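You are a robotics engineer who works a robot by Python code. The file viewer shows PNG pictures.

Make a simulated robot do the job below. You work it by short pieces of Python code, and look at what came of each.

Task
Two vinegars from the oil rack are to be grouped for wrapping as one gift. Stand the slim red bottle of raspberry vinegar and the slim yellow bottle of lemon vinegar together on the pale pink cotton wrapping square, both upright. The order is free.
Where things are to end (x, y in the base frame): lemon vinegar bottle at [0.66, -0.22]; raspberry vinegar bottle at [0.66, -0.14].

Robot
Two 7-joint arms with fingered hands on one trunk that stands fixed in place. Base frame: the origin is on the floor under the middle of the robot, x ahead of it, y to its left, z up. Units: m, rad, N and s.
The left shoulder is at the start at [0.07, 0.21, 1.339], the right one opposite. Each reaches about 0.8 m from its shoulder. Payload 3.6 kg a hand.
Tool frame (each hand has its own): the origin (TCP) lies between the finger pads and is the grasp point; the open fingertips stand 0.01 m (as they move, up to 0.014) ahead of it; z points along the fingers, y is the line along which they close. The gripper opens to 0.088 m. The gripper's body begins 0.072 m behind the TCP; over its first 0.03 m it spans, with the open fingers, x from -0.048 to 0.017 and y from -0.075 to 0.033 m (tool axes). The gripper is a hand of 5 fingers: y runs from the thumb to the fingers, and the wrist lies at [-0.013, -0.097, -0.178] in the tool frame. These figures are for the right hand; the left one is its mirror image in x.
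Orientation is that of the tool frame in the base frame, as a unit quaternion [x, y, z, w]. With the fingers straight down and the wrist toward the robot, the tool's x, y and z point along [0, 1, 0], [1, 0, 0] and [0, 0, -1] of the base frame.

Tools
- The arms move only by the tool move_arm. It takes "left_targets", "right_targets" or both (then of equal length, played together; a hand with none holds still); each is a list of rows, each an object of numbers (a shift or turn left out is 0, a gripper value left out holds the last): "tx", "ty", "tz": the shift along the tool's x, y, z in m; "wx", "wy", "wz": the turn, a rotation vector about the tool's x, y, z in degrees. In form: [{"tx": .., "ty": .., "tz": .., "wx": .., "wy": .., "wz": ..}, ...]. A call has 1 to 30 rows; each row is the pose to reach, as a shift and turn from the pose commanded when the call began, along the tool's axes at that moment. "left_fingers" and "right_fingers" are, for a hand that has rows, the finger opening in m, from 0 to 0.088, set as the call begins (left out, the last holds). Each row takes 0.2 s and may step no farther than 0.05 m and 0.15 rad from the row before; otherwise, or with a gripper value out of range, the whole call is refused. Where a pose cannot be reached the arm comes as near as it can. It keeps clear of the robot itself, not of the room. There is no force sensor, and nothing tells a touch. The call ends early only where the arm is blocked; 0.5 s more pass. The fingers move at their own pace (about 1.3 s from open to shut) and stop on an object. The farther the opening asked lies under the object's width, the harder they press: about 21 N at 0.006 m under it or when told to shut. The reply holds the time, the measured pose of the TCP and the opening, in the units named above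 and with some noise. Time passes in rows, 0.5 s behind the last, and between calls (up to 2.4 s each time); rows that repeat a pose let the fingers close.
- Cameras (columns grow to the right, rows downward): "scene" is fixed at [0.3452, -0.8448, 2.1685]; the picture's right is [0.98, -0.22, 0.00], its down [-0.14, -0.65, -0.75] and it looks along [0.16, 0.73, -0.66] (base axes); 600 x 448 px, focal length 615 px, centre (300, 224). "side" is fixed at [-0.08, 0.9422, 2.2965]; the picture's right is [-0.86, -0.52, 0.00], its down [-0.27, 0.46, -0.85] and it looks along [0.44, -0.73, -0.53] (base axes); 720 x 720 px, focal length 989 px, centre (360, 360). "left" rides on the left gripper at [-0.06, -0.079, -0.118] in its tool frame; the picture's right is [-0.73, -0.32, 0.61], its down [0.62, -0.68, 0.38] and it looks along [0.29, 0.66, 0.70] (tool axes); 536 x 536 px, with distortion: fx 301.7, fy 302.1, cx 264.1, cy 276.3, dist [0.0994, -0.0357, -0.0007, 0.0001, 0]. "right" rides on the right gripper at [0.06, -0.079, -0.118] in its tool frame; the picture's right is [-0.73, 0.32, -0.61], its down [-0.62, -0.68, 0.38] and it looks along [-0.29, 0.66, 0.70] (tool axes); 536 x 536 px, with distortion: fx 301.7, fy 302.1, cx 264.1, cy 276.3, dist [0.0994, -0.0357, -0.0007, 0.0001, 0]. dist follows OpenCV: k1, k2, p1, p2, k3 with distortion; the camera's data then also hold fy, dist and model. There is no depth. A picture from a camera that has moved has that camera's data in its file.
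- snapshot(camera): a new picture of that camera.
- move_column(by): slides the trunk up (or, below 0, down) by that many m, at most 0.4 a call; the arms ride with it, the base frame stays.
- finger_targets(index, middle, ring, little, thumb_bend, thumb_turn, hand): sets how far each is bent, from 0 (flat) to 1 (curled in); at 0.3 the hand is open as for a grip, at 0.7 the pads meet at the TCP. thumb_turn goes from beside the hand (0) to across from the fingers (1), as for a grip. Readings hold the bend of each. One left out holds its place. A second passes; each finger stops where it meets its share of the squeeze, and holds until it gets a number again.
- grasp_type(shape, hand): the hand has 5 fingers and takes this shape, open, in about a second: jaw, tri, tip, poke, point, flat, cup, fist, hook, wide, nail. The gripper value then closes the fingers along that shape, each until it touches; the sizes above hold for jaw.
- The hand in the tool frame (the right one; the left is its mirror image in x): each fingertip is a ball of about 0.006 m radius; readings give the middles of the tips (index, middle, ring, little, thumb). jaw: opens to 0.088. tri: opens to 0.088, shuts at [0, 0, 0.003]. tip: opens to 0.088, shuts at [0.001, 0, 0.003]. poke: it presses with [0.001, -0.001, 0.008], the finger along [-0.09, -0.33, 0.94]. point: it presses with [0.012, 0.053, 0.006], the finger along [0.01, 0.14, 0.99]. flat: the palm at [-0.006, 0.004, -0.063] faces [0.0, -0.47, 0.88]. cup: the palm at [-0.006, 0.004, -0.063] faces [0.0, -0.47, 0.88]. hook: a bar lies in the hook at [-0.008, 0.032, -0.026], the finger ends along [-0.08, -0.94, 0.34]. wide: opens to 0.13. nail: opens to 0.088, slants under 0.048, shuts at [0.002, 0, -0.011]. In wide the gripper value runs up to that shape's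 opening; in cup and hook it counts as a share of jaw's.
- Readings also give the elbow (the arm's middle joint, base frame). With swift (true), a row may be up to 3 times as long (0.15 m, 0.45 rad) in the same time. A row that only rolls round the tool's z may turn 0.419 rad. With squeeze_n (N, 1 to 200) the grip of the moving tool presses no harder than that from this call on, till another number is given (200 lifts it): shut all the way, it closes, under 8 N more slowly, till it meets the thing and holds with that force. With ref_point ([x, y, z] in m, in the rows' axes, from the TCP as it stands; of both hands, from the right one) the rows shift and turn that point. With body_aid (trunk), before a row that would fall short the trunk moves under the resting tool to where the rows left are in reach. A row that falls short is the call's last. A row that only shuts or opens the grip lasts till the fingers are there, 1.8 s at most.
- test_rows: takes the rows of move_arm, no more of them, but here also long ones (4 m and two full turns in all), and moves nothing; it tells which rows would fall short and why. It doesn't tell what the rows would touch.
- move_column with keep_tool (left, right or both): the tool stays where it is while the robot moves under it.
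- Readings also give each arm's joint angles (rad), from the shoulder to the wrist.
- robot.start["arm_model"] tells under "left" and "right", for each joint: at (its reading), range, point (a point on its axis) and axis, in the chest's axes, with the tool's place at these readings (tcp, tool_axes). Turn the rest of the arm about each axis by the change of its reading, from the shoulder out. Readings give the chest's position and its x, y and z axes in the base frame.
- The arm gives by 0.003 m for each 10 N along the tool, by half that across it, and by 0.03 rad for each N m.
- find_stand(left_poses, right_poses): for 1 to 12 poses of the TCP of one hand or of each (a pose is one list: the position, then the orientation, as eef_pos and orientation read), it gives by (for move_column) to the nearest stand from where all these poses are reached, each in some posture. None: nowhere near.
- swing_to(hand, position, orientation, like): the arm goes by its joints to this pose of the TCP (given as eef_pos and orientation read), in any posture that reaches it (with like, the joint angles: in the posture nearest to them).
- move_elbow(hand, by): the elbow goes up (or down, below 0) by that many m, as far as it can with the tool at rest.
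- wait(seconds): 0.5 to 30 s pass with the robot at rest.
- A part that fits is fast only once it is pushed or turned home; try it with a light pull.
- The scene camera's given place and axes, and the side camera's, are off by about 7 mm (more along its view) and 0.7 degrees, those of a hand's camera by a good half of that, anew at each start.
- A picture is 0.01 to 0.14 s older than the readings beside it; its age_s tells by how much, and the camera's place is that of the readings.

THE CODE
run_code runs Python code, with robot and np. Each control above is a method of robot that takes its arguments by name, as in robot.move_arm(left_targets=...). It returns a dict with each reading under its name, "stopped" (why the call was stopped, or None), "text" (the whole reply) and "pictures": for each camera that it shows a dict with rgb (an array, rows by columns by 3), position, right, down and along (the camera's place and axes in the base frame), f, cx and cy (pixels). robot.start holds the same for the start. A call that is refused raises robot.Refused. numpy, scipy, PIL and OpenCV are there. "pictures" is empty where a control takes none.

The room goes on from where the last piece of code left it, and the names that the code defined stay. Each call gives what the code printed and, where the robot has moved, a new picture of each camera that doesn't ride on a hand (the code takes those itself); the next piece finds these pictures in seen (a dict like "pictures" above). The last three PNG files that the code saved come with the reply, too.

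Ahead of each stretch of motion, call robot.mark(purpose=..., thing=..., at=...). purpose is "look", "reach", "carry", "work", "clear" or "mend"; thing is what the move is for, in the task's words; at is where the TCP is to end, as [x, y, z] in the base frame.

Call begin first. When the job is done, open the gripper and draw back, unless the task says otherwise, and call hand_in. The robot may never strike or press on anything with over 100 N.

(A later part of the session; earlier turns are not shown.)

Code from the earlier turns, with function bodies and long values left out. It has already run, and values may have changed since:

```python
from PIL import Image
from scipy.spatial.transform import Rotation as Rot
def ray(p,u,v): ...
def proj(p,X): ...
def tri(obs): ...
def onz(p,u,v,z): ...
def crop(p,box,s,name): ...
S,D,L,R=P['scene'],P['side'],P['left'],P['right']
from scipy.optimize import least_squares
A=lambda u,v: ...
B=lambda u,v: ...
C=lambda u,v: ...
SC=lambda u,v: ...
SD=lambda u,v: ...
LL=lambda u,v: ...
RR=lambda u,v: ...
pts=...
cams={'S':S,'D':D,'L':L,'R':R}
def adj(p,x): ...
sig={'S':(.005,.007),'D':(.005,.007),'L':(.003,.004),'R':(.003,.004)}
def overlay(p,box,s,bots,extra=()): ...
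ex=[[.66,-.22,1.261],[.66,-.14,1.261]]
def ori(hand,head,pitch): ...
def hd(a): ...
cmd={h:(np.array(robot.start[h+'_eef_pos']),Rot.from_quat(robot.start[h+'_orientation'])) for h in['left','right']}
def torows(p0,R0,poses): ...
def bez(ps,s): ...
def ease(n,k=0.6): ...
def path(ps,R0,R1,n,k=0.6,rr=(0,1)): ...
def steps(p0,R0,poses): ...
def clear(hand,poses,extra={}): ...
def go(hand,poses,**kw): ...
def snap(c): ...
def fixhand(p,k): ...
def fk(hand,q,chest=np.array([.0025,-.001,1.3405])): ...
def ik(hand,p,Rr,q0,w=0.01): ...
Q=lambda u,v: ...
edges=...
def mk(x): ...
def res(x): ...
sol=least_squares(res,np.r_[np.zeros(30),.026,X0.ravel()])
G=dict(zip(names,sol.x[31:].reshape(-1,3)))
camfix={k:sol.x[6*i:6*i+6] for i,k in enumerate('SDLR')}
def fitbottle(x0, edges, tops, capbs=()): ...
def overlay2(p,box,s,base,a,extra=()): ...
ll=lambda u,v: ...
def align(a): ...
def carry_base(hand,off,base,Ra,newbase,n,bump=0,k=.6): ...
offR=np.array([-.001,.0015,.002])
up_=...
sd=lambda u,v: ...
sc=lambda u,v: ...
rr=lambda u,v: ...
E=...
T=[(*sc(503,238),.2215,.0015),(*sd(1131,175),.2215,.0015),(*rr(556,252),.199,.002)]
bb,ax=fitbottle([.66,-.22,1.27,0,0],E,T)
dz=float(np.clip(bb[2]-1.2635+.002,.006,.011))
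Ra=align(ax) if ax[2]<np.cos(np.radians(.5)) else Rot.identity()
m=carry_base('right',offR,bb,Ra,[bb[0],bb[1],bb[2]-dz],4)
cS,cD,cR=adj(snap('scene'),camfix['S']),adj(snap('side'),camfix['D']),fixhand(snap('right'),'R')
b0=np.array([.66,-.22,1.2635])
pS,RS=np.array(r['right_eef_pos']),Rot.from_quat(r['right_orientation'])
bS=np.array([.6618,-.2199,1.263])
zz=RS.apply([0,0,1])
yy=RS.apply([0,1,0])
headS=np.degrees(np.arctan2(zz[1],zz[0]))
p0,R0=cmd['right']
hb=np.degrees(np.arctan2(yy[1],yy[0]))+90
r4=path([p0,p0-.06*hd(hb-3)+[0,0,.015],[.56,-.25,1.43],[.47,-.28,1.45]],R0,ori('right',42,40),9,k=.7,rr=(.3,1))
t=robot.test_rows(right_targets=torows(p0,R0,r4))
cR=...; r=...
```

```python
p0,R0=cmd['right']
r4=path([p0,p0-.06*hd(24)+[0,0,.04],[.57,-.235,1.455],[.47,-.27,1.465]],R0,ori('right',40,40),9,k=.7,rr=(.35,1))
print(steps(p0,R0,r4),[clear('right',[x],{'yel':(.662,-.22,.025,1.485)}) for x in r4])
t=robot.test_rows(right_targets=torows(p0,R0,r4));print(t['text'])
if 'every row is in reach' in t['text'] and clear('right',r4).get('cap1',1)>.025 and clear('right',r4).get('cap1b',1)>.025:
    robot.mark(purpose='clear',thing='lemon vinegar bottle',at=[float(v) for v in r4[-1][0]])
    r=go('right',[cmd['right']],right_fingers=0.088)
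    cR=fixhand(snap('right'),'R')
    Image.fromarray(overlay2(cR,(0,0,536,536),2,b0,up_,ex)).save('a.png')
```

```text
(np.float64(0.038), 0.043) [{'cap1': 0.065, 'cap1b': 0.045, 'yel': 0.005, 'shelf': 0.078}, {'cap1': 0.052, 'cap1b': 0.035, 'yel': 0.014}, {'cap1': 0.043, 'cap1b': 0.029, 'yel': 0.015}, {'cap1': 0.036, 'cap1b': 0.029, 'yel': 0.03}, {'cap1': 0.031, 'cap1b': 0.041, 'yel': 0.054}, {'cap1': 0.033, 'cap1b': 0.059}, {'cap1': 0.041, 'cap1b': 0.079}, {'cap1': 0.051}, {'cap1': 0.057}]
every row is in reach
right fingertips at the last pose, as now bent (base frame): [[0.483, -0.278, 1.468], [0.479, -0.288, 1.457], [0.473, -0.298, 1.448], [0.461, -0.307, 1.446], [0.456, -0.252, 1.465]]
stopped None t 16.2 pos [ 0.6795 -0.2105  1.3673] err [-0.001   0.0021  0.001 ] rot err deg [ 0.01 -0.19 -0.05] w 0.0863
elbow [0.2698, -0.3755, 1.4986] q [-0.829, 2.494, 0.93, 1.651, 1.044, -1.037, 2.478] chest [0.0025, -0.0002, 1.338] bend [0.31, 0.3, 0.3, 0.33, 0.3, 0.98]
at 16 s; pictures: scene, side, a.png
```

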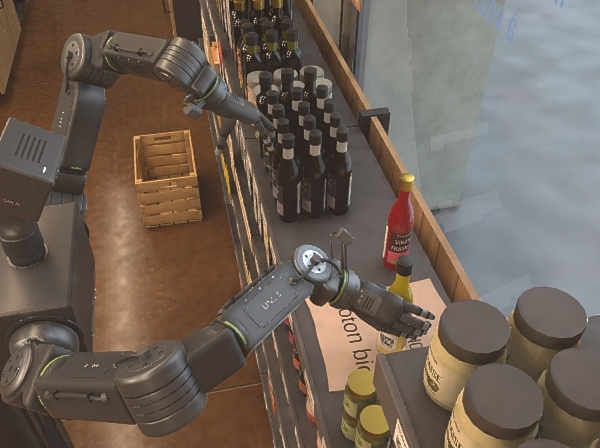

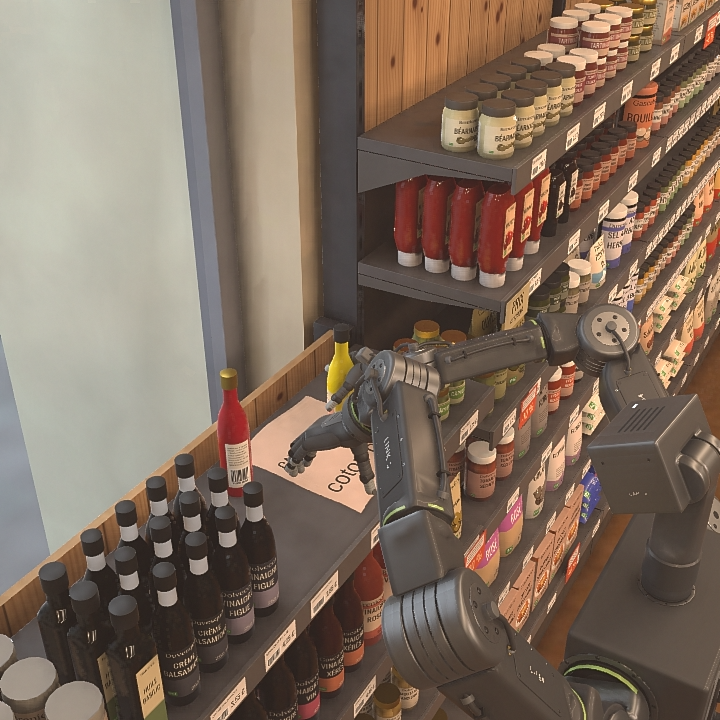

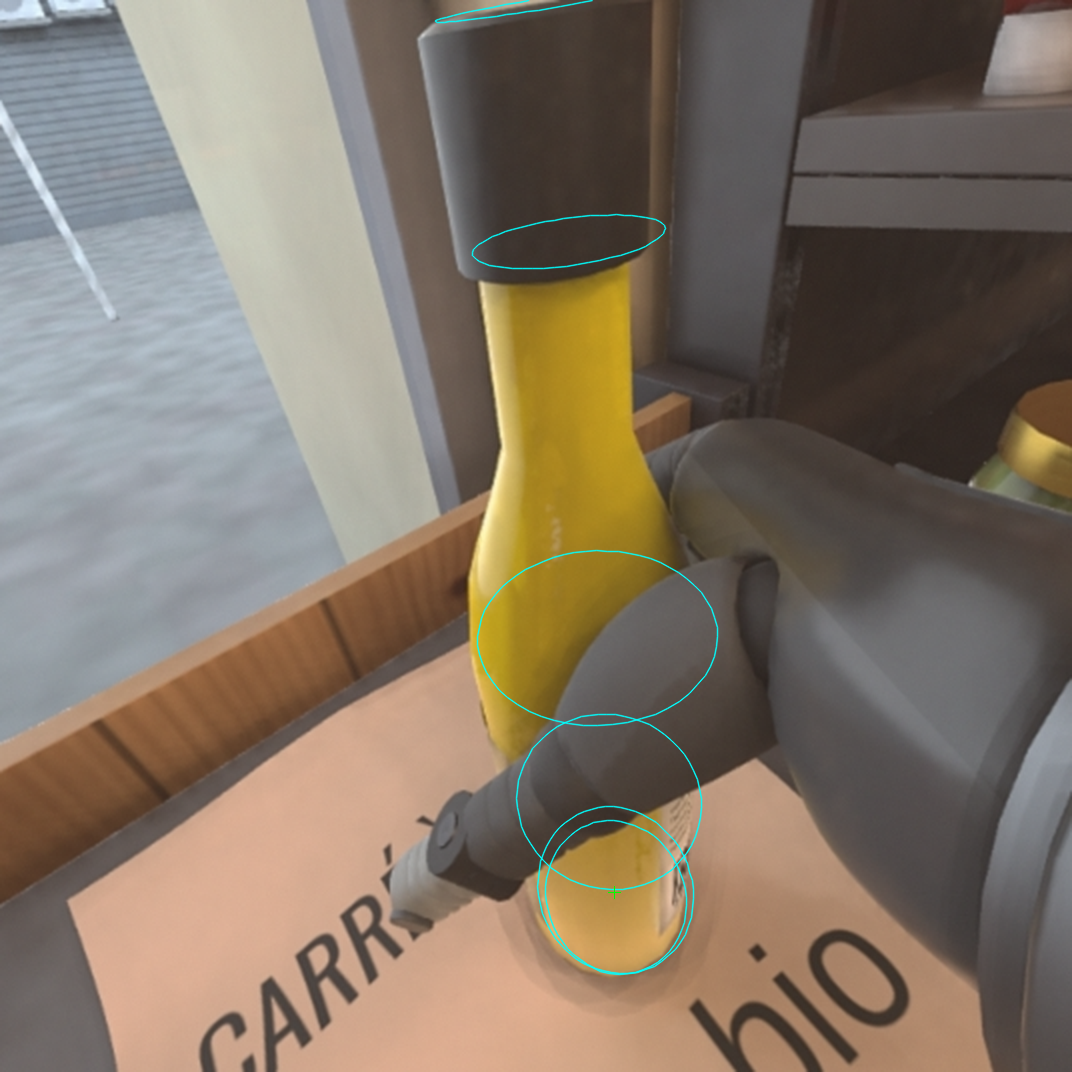

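```python
r=go('right',r4)
cS,cD,cR=adj(snap('scene'),camfix['S']),adj(snap('side'),camfix['D']),fixhand(snap('right'),'R')
Image.fromarray(overlay2(cR,(0,0,536,536),2,b0,up_,ex)).save('a.png')
Image.fromarray(np.hstack([overlay2(cS,(280,200,440,400),4,b0,up_,ex),overlay2(cD,(220,280,420,480),4,b0,up_,ex)])).save('b.png')
My=np.diag([1,-1,1.]);Mx=np.diag([-1,1,1.])
RLm=Rot.from_matrix(My@RS.as_matrix()@Mx);dLm=My@(pS-bS)   # mirrored hold, approach heading -31
def lpose(base,head,back=0.):
    Rz=Rot.from_euler('z',head+31,degrees=True)
    return np.array(base)+Rz.apply(dLm)-back*hd(head),Rz*RLm
RB=np.array([.736,-.0205,1.263])
p0,R0=cmd['left'];qL=np.array(r['left_joint angles'])
for H in[-40,-48,-55]:
    g=lpose(RB,H,.003);pre=(lpose(RB,H,.085)[0]+[0,0,.03],g[1]);pl=lpose([.66,-.14,1.263],-62)
    l1=path([p0,[.51,.05,1.53],[.62,.045,1.47],pre[0]],R0,g[1],13,k=.5)
    l2=path([pre[0],g[0]],g[1],g[1],4)
    l3=path([g[0],g[0]+[0,0,.04],pl[0]+[0,0,.04],pl[0]],g[1],pl[1],8)
    print(H,np.round(pre[0],3),steps(p0,R0,l1),clear('left',l1,{'red':(*RB[:2],.025,1.485)}),clear('left',l2+l3,{'yel':(.662,-.22,.025,1.485)}))
    print(robot.test_rows(left_targets=torows(p0,R0,l1+l2+l3))['text'])
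    q=qL.copy()
    for i,(p,Rr) in enumerate(l1+l2+l3):
        q,e=ik('left',p,Rr,q)
        if i in(6,12,16,24):print('  ',np.round(q,2),round(e,4),np.round(fk('left',q)[2][[3,5]],3).tolist())
```

```text
stopped None t 18.6 pos [ 0.4676 -0.2675  1.4656] err [-0.0024  0.0025  0.0006] rot err deg [ 0.12  0.08 -0.18] w 0.0877
elbow [0.0991, -0.4827, 1.4765] q [-0.061, 1.981, 0.759, 2.169, 1.477, -1.222, 2.107] chest [0.0032, -0.0003, 1.3383] bend [0.3, 0.3, 0.3, 0.33, 0.3, 0.97]
-40 [0.687 0.022 1.397] (np.float64(0.028), 0.116) {'d11': 0.022, 'd12': 0.026, 'd13': 0.033, 'd21': 0.059, 'red': 0.044} {'d11': 0.066, 'd12': 0.062, 'd13': 0.051, 'yel': 0.019, 'shelf': 0.072, 'board': 0.026}
every row is in reach
left fingertips at the last pose, as now bent (base frame): [[0.713, -0.137, 1.375], [0.711, -0.129, 1.364], [0.706, -0.118, 1.355], [0.695, -0.101, 1.356], [0.625, -0.18, 1.364]]
   [ 2.59  0.32 -2.16  1.47  1.77 -1.05  1.66] 0.0 [[0.241, 0.282, 1.587], [0.444, 0.074, 1.615]]
   [ 2.38  0.11 -2.33  1.36  1.41 -0.87  2.5 ] 0.0 [[0.295, 0.223, 1.551], [0.511, 0.033, 1.498]]
   [ 2.11 -0.12 -2.3   0.85  1.49 -0.86  2.29] 0.0001 [[0.339, 0.153, 1.481], [0.574, -0.02, 1.468]]
   [ 2.2  -0.15 -2.18  1.07  1.46 -0.69  2.26] 0.0 [[0.323, 0.139, 1.503], [0.512, -0.082, 1.468]]
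-48 [0.693 0.029 1.397] (np.float64(0.029), 0.107) {'d11': 0.022, 'd12': 0.023, 'd13': 0.026, 'd21': 0.059, 'red': 0.044} {'d11': 0.036, 'd12': 0.051, 'd13': 0.042, 'yel': 0.019, 'shelf': 0.072, 'board': 0.022}
every row is in reach
left fingertips at the last pose, as now bent (base frame): [[0.713, -0.137, 1.375], [0.711, -0.129, 1.364], [0.706, -0.118, 1.355], [0.695, -0.101, 1.356], [0.625, -0.18, 1.364]]
   [ 2.56  0.35 -2.13  1.45  1.8  -1.02  1.56] 0.0 [[0.245, 0.292, 1.581], [0.451, 0.087, 1.616]]
   [ 2.36  0.2  -2.31  1.37  1.38 -0.74  2.37] 0.0 [[0.299, 0.249, 1.543], [0.521, 0.063, 1.499]]
   [ 2.12 -0.04 -2.26  0.92  1.48 -0.74  2.2 ] 0.0001 [[0.341, 0.176, 1.485], [0.576, 0.002, 1.468]]
   [ 2.19 -0.15 -2.18  1.07  1.46 -0.7   2.26] 0.0 [[0.323, 0.14, 1.502], [0.512, -0.082, 1.468]]
-55 [0.7   0.034 1.397] (np.float64(0.029), 0.1) {'d11': 0.003, 'd12': 0.019, 'd13': 0.02, 'd21': 0.057, 'red': 0.044, 'board': 0.075} {'d11': 0.011, 'd12': 0.033, 'd13': 0.035, 'd21': 0.067, 'yel': 0.019, 'shelf': 0.072, 'board': 0.02}
every row is in reach
left fingertips at the last pose, as now bent (base frame): [[0.713, -0.137, 1.375], [0.711, -0.129, 1.364], [0.706, -0.118, 1.355], [0.695, -0.101, 1.356], [0.625, -0.18, 1.364]]
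   [ 2.53  0.37 -2.11  1.43  1.83 -1.    1.46] 0.0 [[0.25, 0.299, 1.574], [0.458, 0.097, 1.617]]
   [ 2.32  0.26 -2.28  1.35  1.42 -0.64  2.19] 0.0 [[0.304, 0.268, 1.533], [0.533, 0.089, 1.499]]
   [ 2.11  0.02 -2.23  0.95  1.51 -0.65  2.07] 0.0 [[0.343, 0.193, 1.483], [0.58, 0.022, 1.468]]
   [ 2.2  -0.16 -2.19  1.07  1.47 -0.69  2.26] 0.0 [[0.322, 0.139, 1.503], [0.512, -0.082, 1.468]]
at 19 s; pictures: scene, side, a.png, b.png
```

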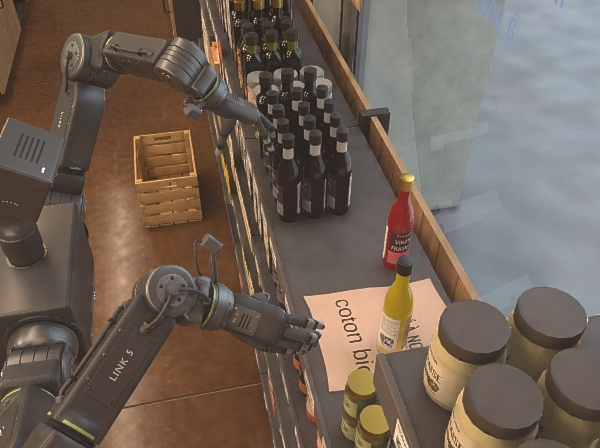

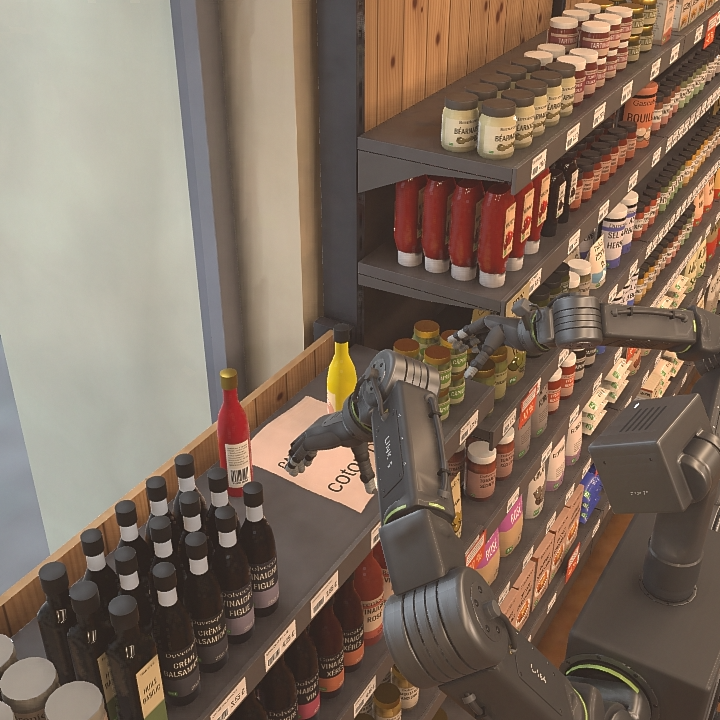

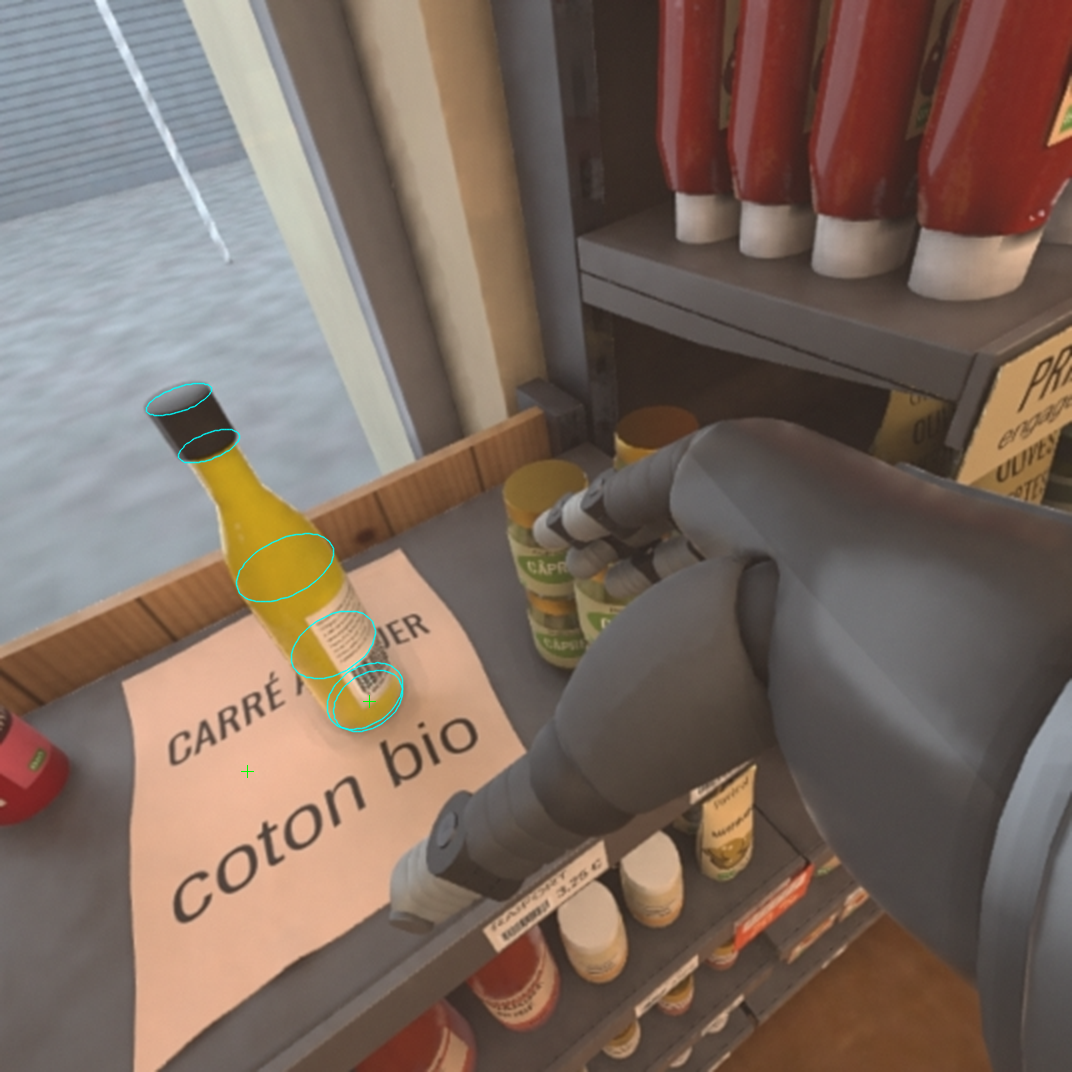

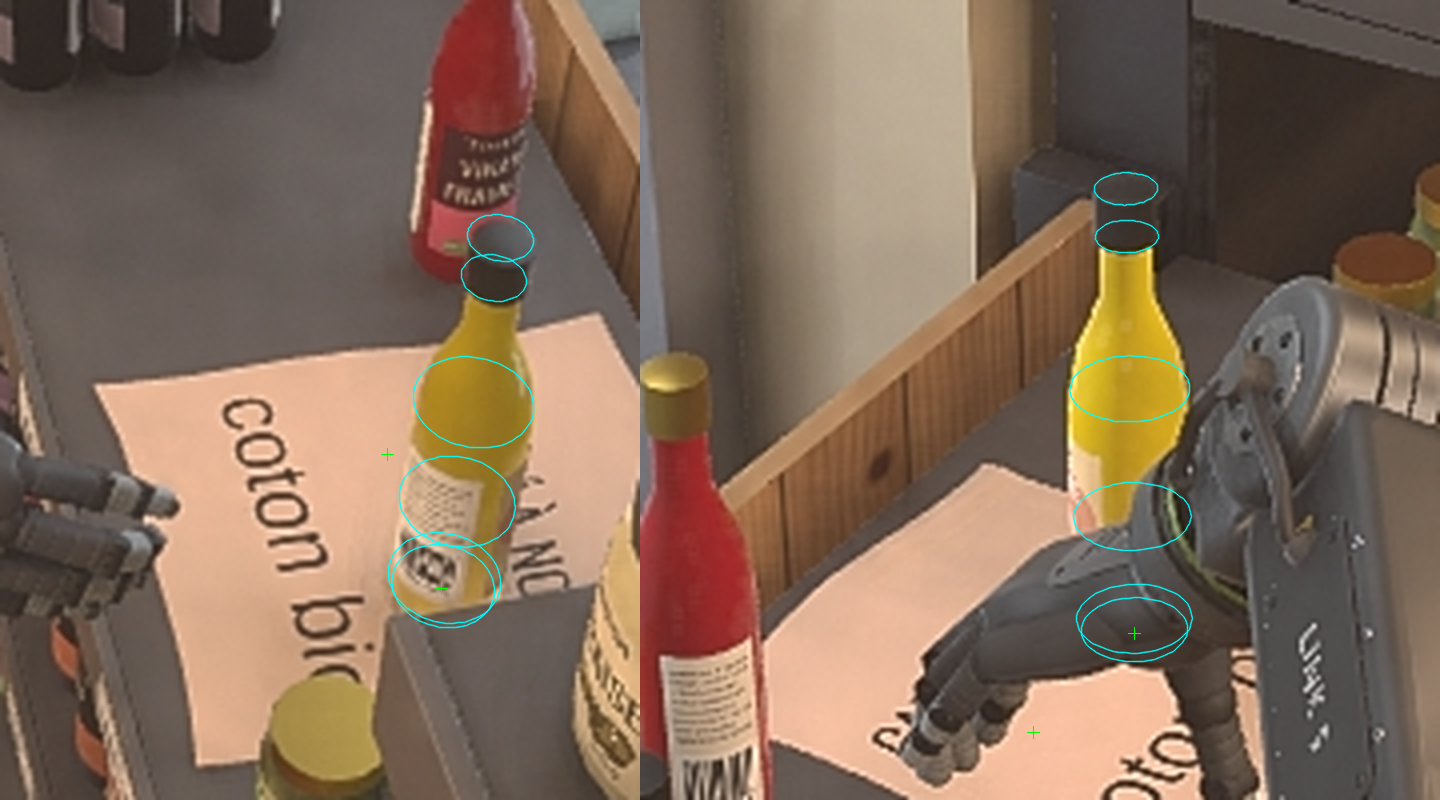

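```python
H=-38
p0,R0=cmd['left']
g=lpose(RB,H,.003);pre=(lpose(RB,H,.08)[0]+[0,0,.03],g[1])
l1=path([p0,[.50,.035,1.52],[.61,.02,1.46],pre[0]],R0,g[1],14,k=.55)
c=clear('left',l1,{'red':(*RB[:2],.025,1.485),'yel':(.66,-.22,.025,1.485)});print(steps(p0,R0,l1),c)
t=robot.test_rows(left_targets=torows(p0,R0,l1));print(t['text'])
if 'every row is in reach' in t['text'] and min(c.values())>.028:
    robot.mark(purpose='reach',thing='raspberry vinegar bottle',at=[float(v) for v in g[0]])
    r=go('left',l1)
    L4=snap('left');cL=fixhand(L4,'L')
    Image.fromarray(overlay2(cL,(0,0,536,536),2,RB,up_,ex)).save('a.png')
    Image.fromarray(overlay2(L4,(0,0,536,536),2,RB,up_,ex)).save('b.png')
```

```text
(np.float64(0.027), 0.112) {'d11': 0.022, 'd12': 0.04, 'd13': 0.044, 'd21': 0.06, 'red': 0.041}
every row is in reach
left fingertips at the last pose, as now bent (base frame): [[0.721, 0.054, 1.405], [0.716, 0.061, 1.394], [0.707, 0.068, 1.385], [0.689, 0.079, 1.386], [0.657, -0.021, 1.394]]
at 19 s; pictures: scene, side
```

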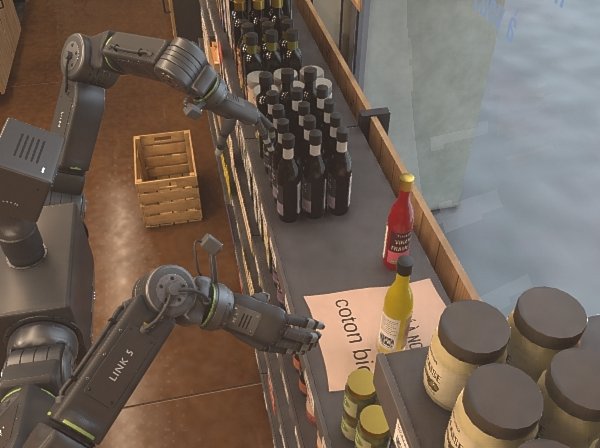

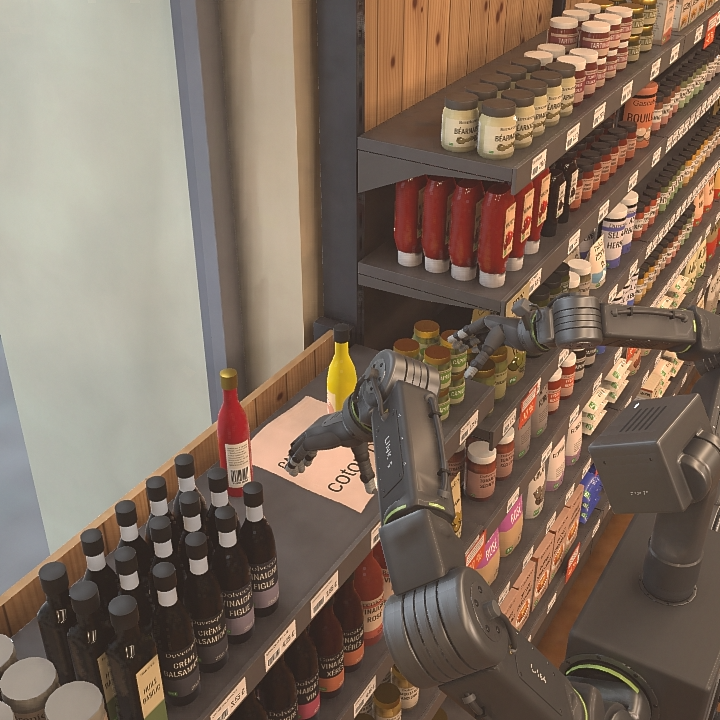

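```python
d=[clear('left',[x]).get('d11',.08) for x in [cmd['left']]+l1];print(d)
if min(d)>=d[0]-.002:
    robot.mark(purpose='reach',thing='raspberry vinegar bottle',at=[float(v) for v in g[0]])
    r=go('left',l1)
    L4=snap('left');cL=fixhand(L4,'L')
    Image.fromarray(overlay2(cL,(0,0,536,536),2,RB,up_,ex)).save('a.png')
    Image.fromarray(overlay2(L4,(0,0,536,536),2,RB,up_,ex)).save('b.png')
```

```text
[0.021, 0.022, 0.024, 0.026, 0.03, 0.036, 0.043, 0.048, 0.049, 0.049, 0.052, 0.057, 0.064, 0.07, 0.07]
stopped None t 22.8 pos [0.6891 0.0186 1.3966] err [-0.0004  0.001  -0.0008] rot err deg [ 0.03 -0.06 -0.25] w 0.0877
elbow [0.3231, 0.2489, 1.5128] q [2.217, 0.211, -2.035, 1.353, 1.187, -1.11, 2.457] chest [0.004, -0.0014, 1.3393] bend [0.3, 0.3, 0.3, 0.3, 0.3, 0.97]
at 23 s; pictures: scene, side, a.png, b.png
```

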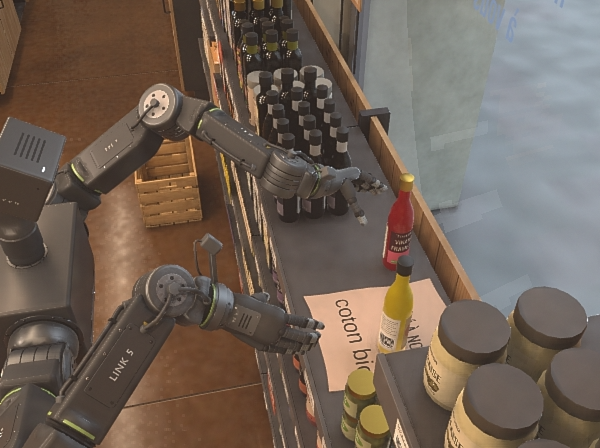

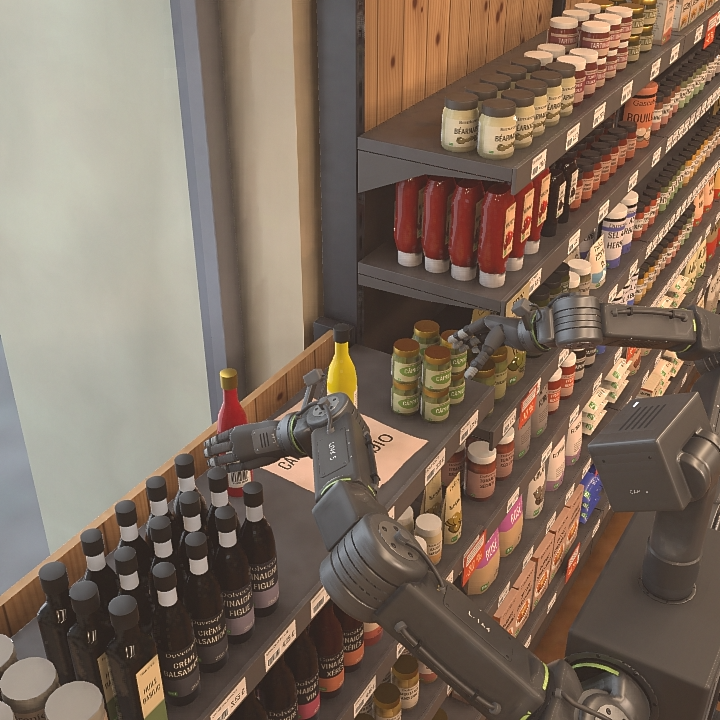

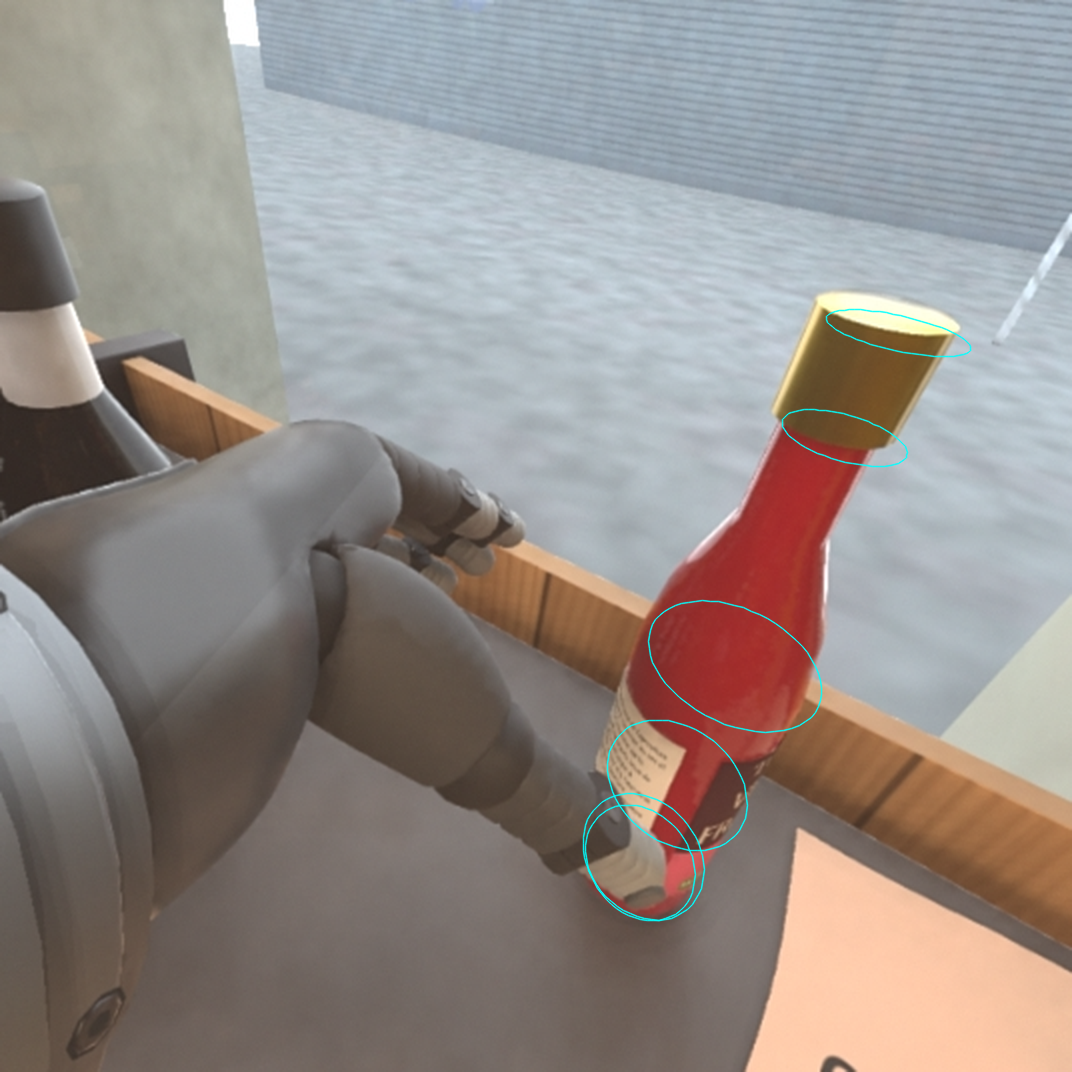

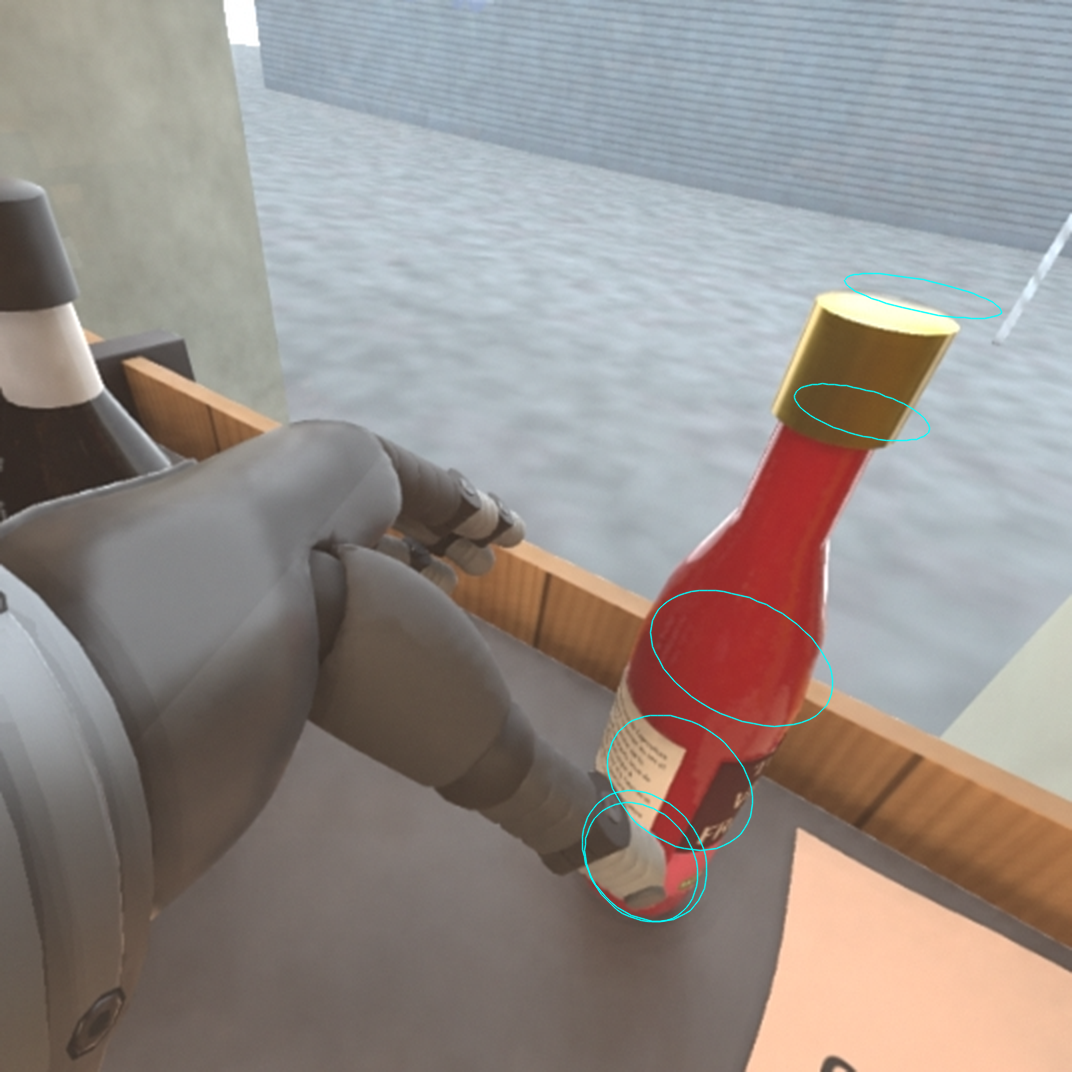

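```python
cams['L4']=L4
W=lambda u,v:('L4',u/2,v/2)
pts['red'].append(W(888,313));pts['FL'].append(W(797,828));pts['redcapb'].append(W(833,424))
edges['red']+=[W(630,660),W(598,760),W(806,697),W(755,790),W(716,850)]
names=[n for n in pts if n!='tipL']
X0=np.array([G[n] for n in names])
def mk2(x):
    cc=mk(x)
    T=np.c_[L4['right'],L4['down'],L4['along']]@np.c_[L['right'],L['down'],L['along']].T
    cc['L4']=adj(L4,np.r_[T@x[12:15],T@x[15:18]]+x[31:37]);return cc
def res2(x):
    cc=mk2(x);X=x[37:].reshape(-1,3);r=[]
    for i,k in enumerate('SDLR'):
        r+=list(x[6*i:6*i+3]/sig[k][0])+list(x[6*i+3:6*i+6]/sig[k][1])
    r+=list(x[24:27]/.001)+list(x[27:30]/.003)+list(x[31:34]/.001)+list(x[34:37]/.003)
    for n,Xi in zip(names,X):
        for c,u,v in pts[n]:r+=list((proj(cc[c],Xi)[0]-[u,v])/(0.8 if 'capb' not in n else 1.5))
    g=dict(zip(names,X))
    r+=[(g['FL'][2]-g['NR'][2])/.003,(g['FR'][2]-g['NR'][2])/.003,(g['red'][2]-g['yel'][2])/.002]
    r+=[(g[k][2]-g['d11'][2])/.001 for k in['d12','d13','d21','d22']]
    for b in edges:
        r+=list((g[b][:2]-g[b+'capb'][:2])/.001)
        for c,u,v in edges[b]:
            o,d=ray(cc[c],u,v);n=np.array([-d[1],d[0]])/np.hypot(*d[:2])
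            r.append((abs(n@(g[b][:2]-o[:2]))-x[30])/.0015)
    return np.array(r)
s2=least_squares(res2,np.r_[sol.x[:31],np.zeros(6),X0.ravel()])
G2=dict(zip(names,s2.x[37:].reshape(-1,3)))
print(s2.cost,np.round(s2.x[:24].reshape(4,6),4),s2.x[30],np.round(s2.x[31:37],4))
for n in['red','yel','FL','FR','NR','redcapb']:print(n,np.round(G2[n],4))
```

```text
29.782348599721658 [[ 0.0056 -0.0022 -0.0022 -0.0034 -0.0012  0.0007]
 [ 0.0006  0.0004 -0.0017  0.0067 -0.0035 -0.0022]
 [-0.0045 -0.0027  0.0073 -0.0008 -0.0032 -0.0015]
 [-0.0019  0.0009 -0.0007  0.0028  0.0013 -0.0006]] 0.02488696228953009 [ 0.0001 -0.0004 -0.0007 -0.0015 -0.0002 -0.0006]
red [ 0.7337 -0.019   1.4857]
yel [ 0.5472 -0.0598  1.4848]
FL [ 0.7883 -0.0751  1.2641]
FR [ 0.7851 -0.294   1.2628]
NR [ 0.528  -0.2857  1.2639]
redcapb [ 0.7335 -0.0193  1.4625]
at 23 s; pictures: none, as the robot has not moved
```

```python
camfix={k:s2.x[6*i:6*i+6] for i,k in enumerate('SDLR')}
RB=np.array([.7342,-.0193,1.2635]);offL=np.array([-.0004,.0008,-.0005])
g=lpose(RB,H,.003);g=(g[0]-offL,g[1])
p0,R0=cmd['left']
l2=path([p0,g[0]-.03*hd(H)+[0,0,.003],g[0]],R0,g[1],6,k=.8)
print(clear('left',l2,{'red':(*RB[:2],.025,1.485)}))
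robot.mark(purpose='reach',thing='raspberry vinegar bottle',at=[float(v) for v in g[0]])
r=go('left',l2)
L5=snap('left')
if not r['stopped']:
    r=go('left',[cmd['left']],left_fingers=0.0)
print(r['left_fingertips'])
cS,cD,cL,cR=adj(snap('scene'),camfix['S']),adj(snap('side'),camfix['D']),fixhand(snap('left'),'L'),fixhand(snap('right'),'R')
Image.fromarray(np.hstack([overlay2(fixhand(L5,'L'),(100,0,436,536),2,RB,up_,ex),overlay2(cL,(100,0,436,536),2,RB,up_,ex)])).save('a.png')
Image.fromarray(np.hstack([overlay2(cS,(300,150,460,350),4,RB,up_,ex),overlay2(cD,(180,320,380,520),4,RB,up_,ex)])).save('b.png')
```

```text
{'d11': 0.072, 'd12': 0.06, 'd13': 0.05, 'red': -0.003, 'shelf': 0.073, 'board': 0.028}
stopped None t 25.0 pos [ 0.7483 -0.0294  1.3692] err [-0.0005  0.0001  0.0008] rot err deg [ 0.17 -0.11 -0.3 ] w 0.0877
elbow [0.3513, 0.1704, 1.4608] q [2.025, -0.035, -2.004, 0.888, 1.197, -1.035, 2.293] chest [0.0037, -0.0026, 1.3398] bend [0.3, 0.3, 0.3, 0.3, 0.3, 0.97]
stopped None t 27.4 pos [ 0.7483 -0.0292  1.3692] err [-0.0005  0.0003  0.0008] rot err deg [ 0.07 -0.07 -0.35] w 0.0325
elbow [0.3482, 0.1733, 1.4616] q [2.025, -0.033, -2.002, 0.892, 1.197, -1.035, 2.295] chest [0.0042, -0.0022, 1.3398] bend [0.61, 0.54, 0.51, 0.56, 0.56, 1.0]
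[[-0.0047, 0.0177, 0.0018], [0.0084, 0.0238, 0.0031], [0.0231, 0.0275, 0.0001], [0.0354, 0.0238, -0.0101], [-0.0021, -0.0189, 0.0009]]
at 27 s; pictures: scene, side, a.png, b.png
```

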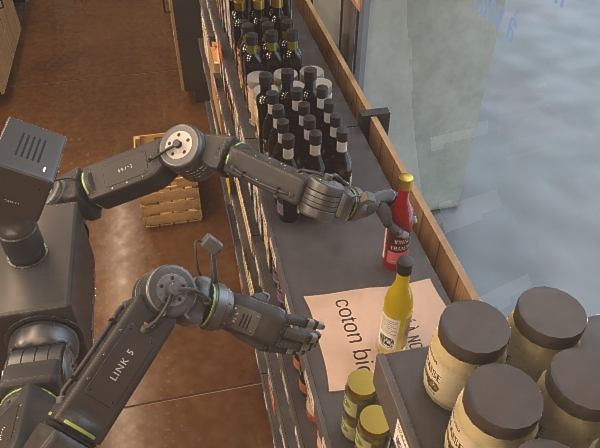

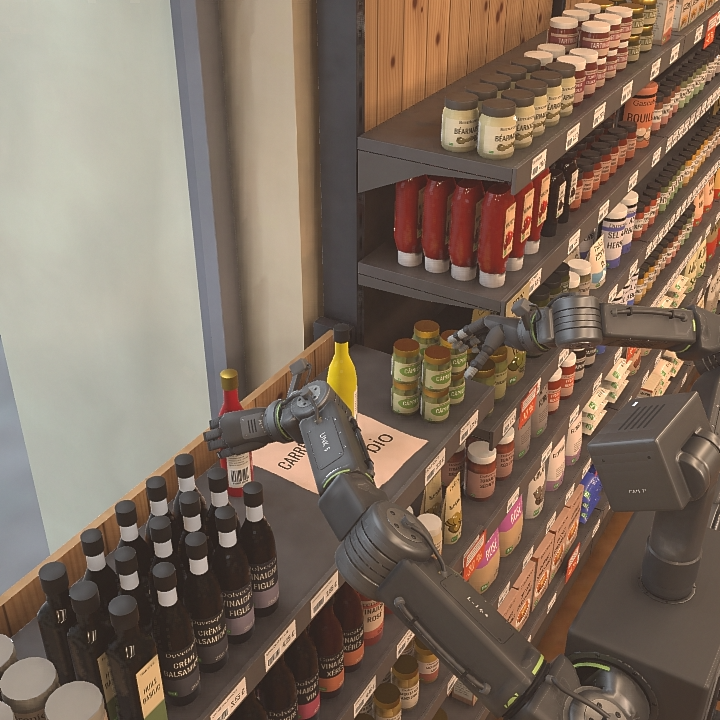

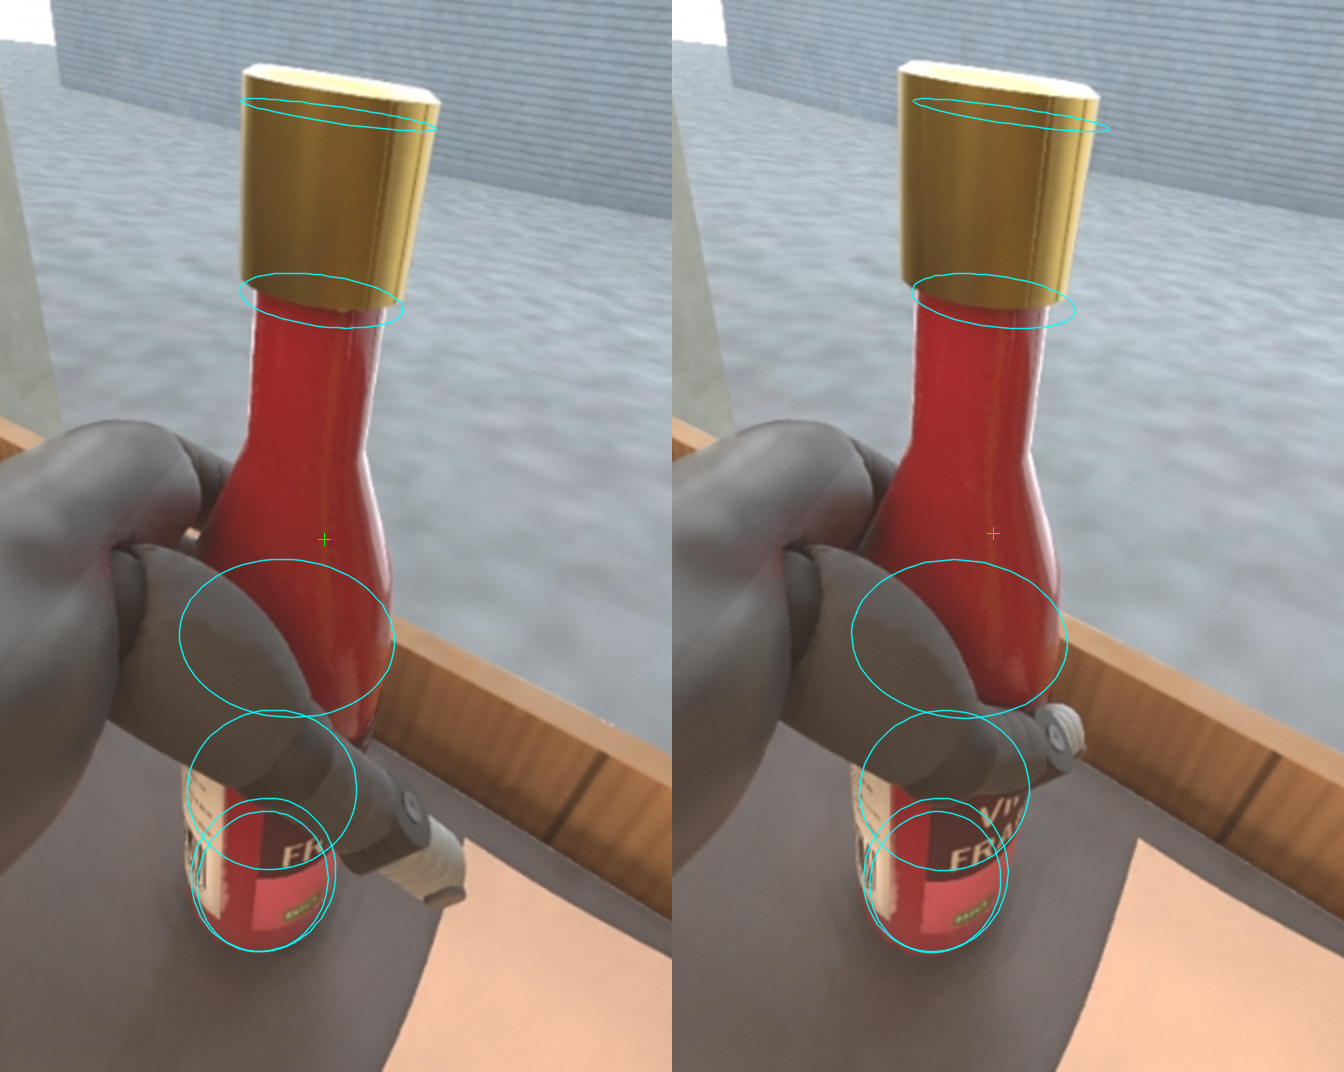

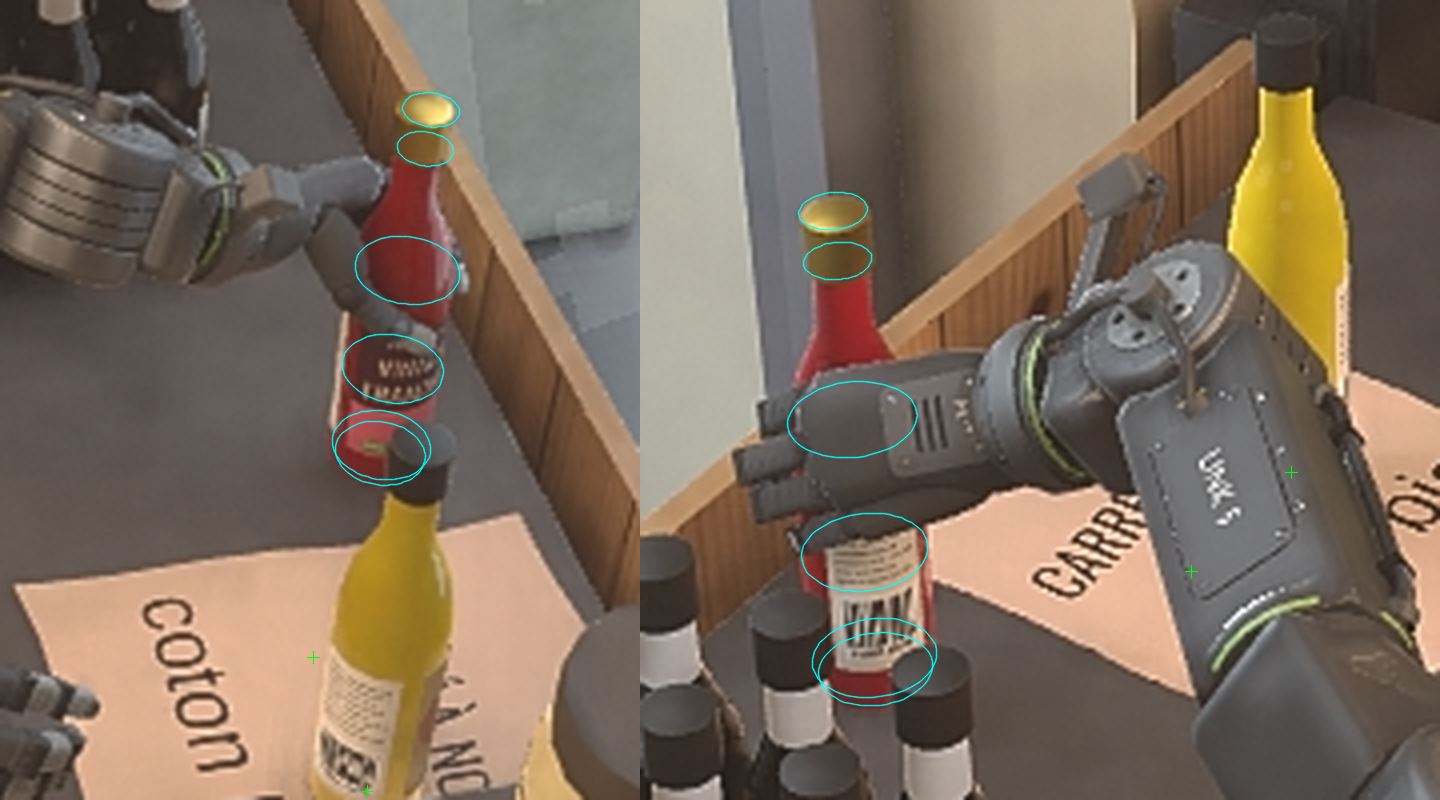

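```python
p0,R0=cmd['left']
bnow=np.array([.7332,-.0185,1.2635])
Rz=Rot.from_euler('z',-62-H,degrees=True)
TR=np.array([.66,-.1395,1.2635])+Rz.apply(p0-bnow);Rrp=Rz*R0
l3=[(p0+[0,0,.005],R0),(p0+[0,0,.014],R0)]+path([p0+[0,0,.014],p0+[0,0,.042],TR+[0,0.01,.045],TR+[0,0,.012]],R0,Rrp,11,k=.6)
c=clear('left',l3,{'yel':(.66,-.219,.025,1.485)});print(steps(p0,R0,l3),c)
t=robot.test_rows(left_targets=torows(p0,R0,l3));print(t['text'])
if 'every row is in reach' in t['text'] and min(c.values())>.012:
    robot.mark(purpose='carry',thing='raspberry vinegar bottle',at=[float(v) for v in TR])
    r=go('left',l3)
    cS,cD,cL,cR=adj(snap('scene'),camfix['S']),adj(snap('side'),camfix['D']),fixhand(snap('left'),'L'),fixhand(snap('right'),'R')
    b0=np.array([.66,-.1395,1.2755])
    Image.fromarray(overlay2(cL,(0,0,536,536),2,b0,up_,ex)).save('a.png')
    Image.fromarray(np.hstack([overlay2(cS,(280,200,440,400),4,b0,up_,ex),overlay2(cD,(220,280,420,480),4,b0,up_,ex)])).save('b.png')
    Image.fromarray(overlay2(cR,(0,170,270,440),4,b0,up_,ex)).save('c.png')
```

```text
(np.float64(0.02), 0.051) {'yel': 0.019, 'shelf': 0.078, 'board': 0.031}
every row is in reach
left fingertips at the last pose, as now bent (base frame): [[0.684, -0.151, 1.385], [0.686, -0.14, 1.374], [0.686, -0.128, 1.366], [0.675, -0.115, 1.363], [0.652, -0.165, 1.381]]
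stopped None t 31.3 pos [ 0.6674 -0.1545  1.3811] err [-0.0024  0.0014  0.0007] rot err deg [ 0.05  0.01 -0.08] w 0.0306
elbow [0.3583, 0.172, 1.4483] q [1.932, -0.024, -1.634, 1.105, 1.025, -1.031, 2.11] chest [0.0039, -0.0006, 1.338] bend [0.63, 0.55, 0.52, 0.54, 0.56, 1.0]
at 31 s; pictures: scene, side, a.png, b.png, c.png
```

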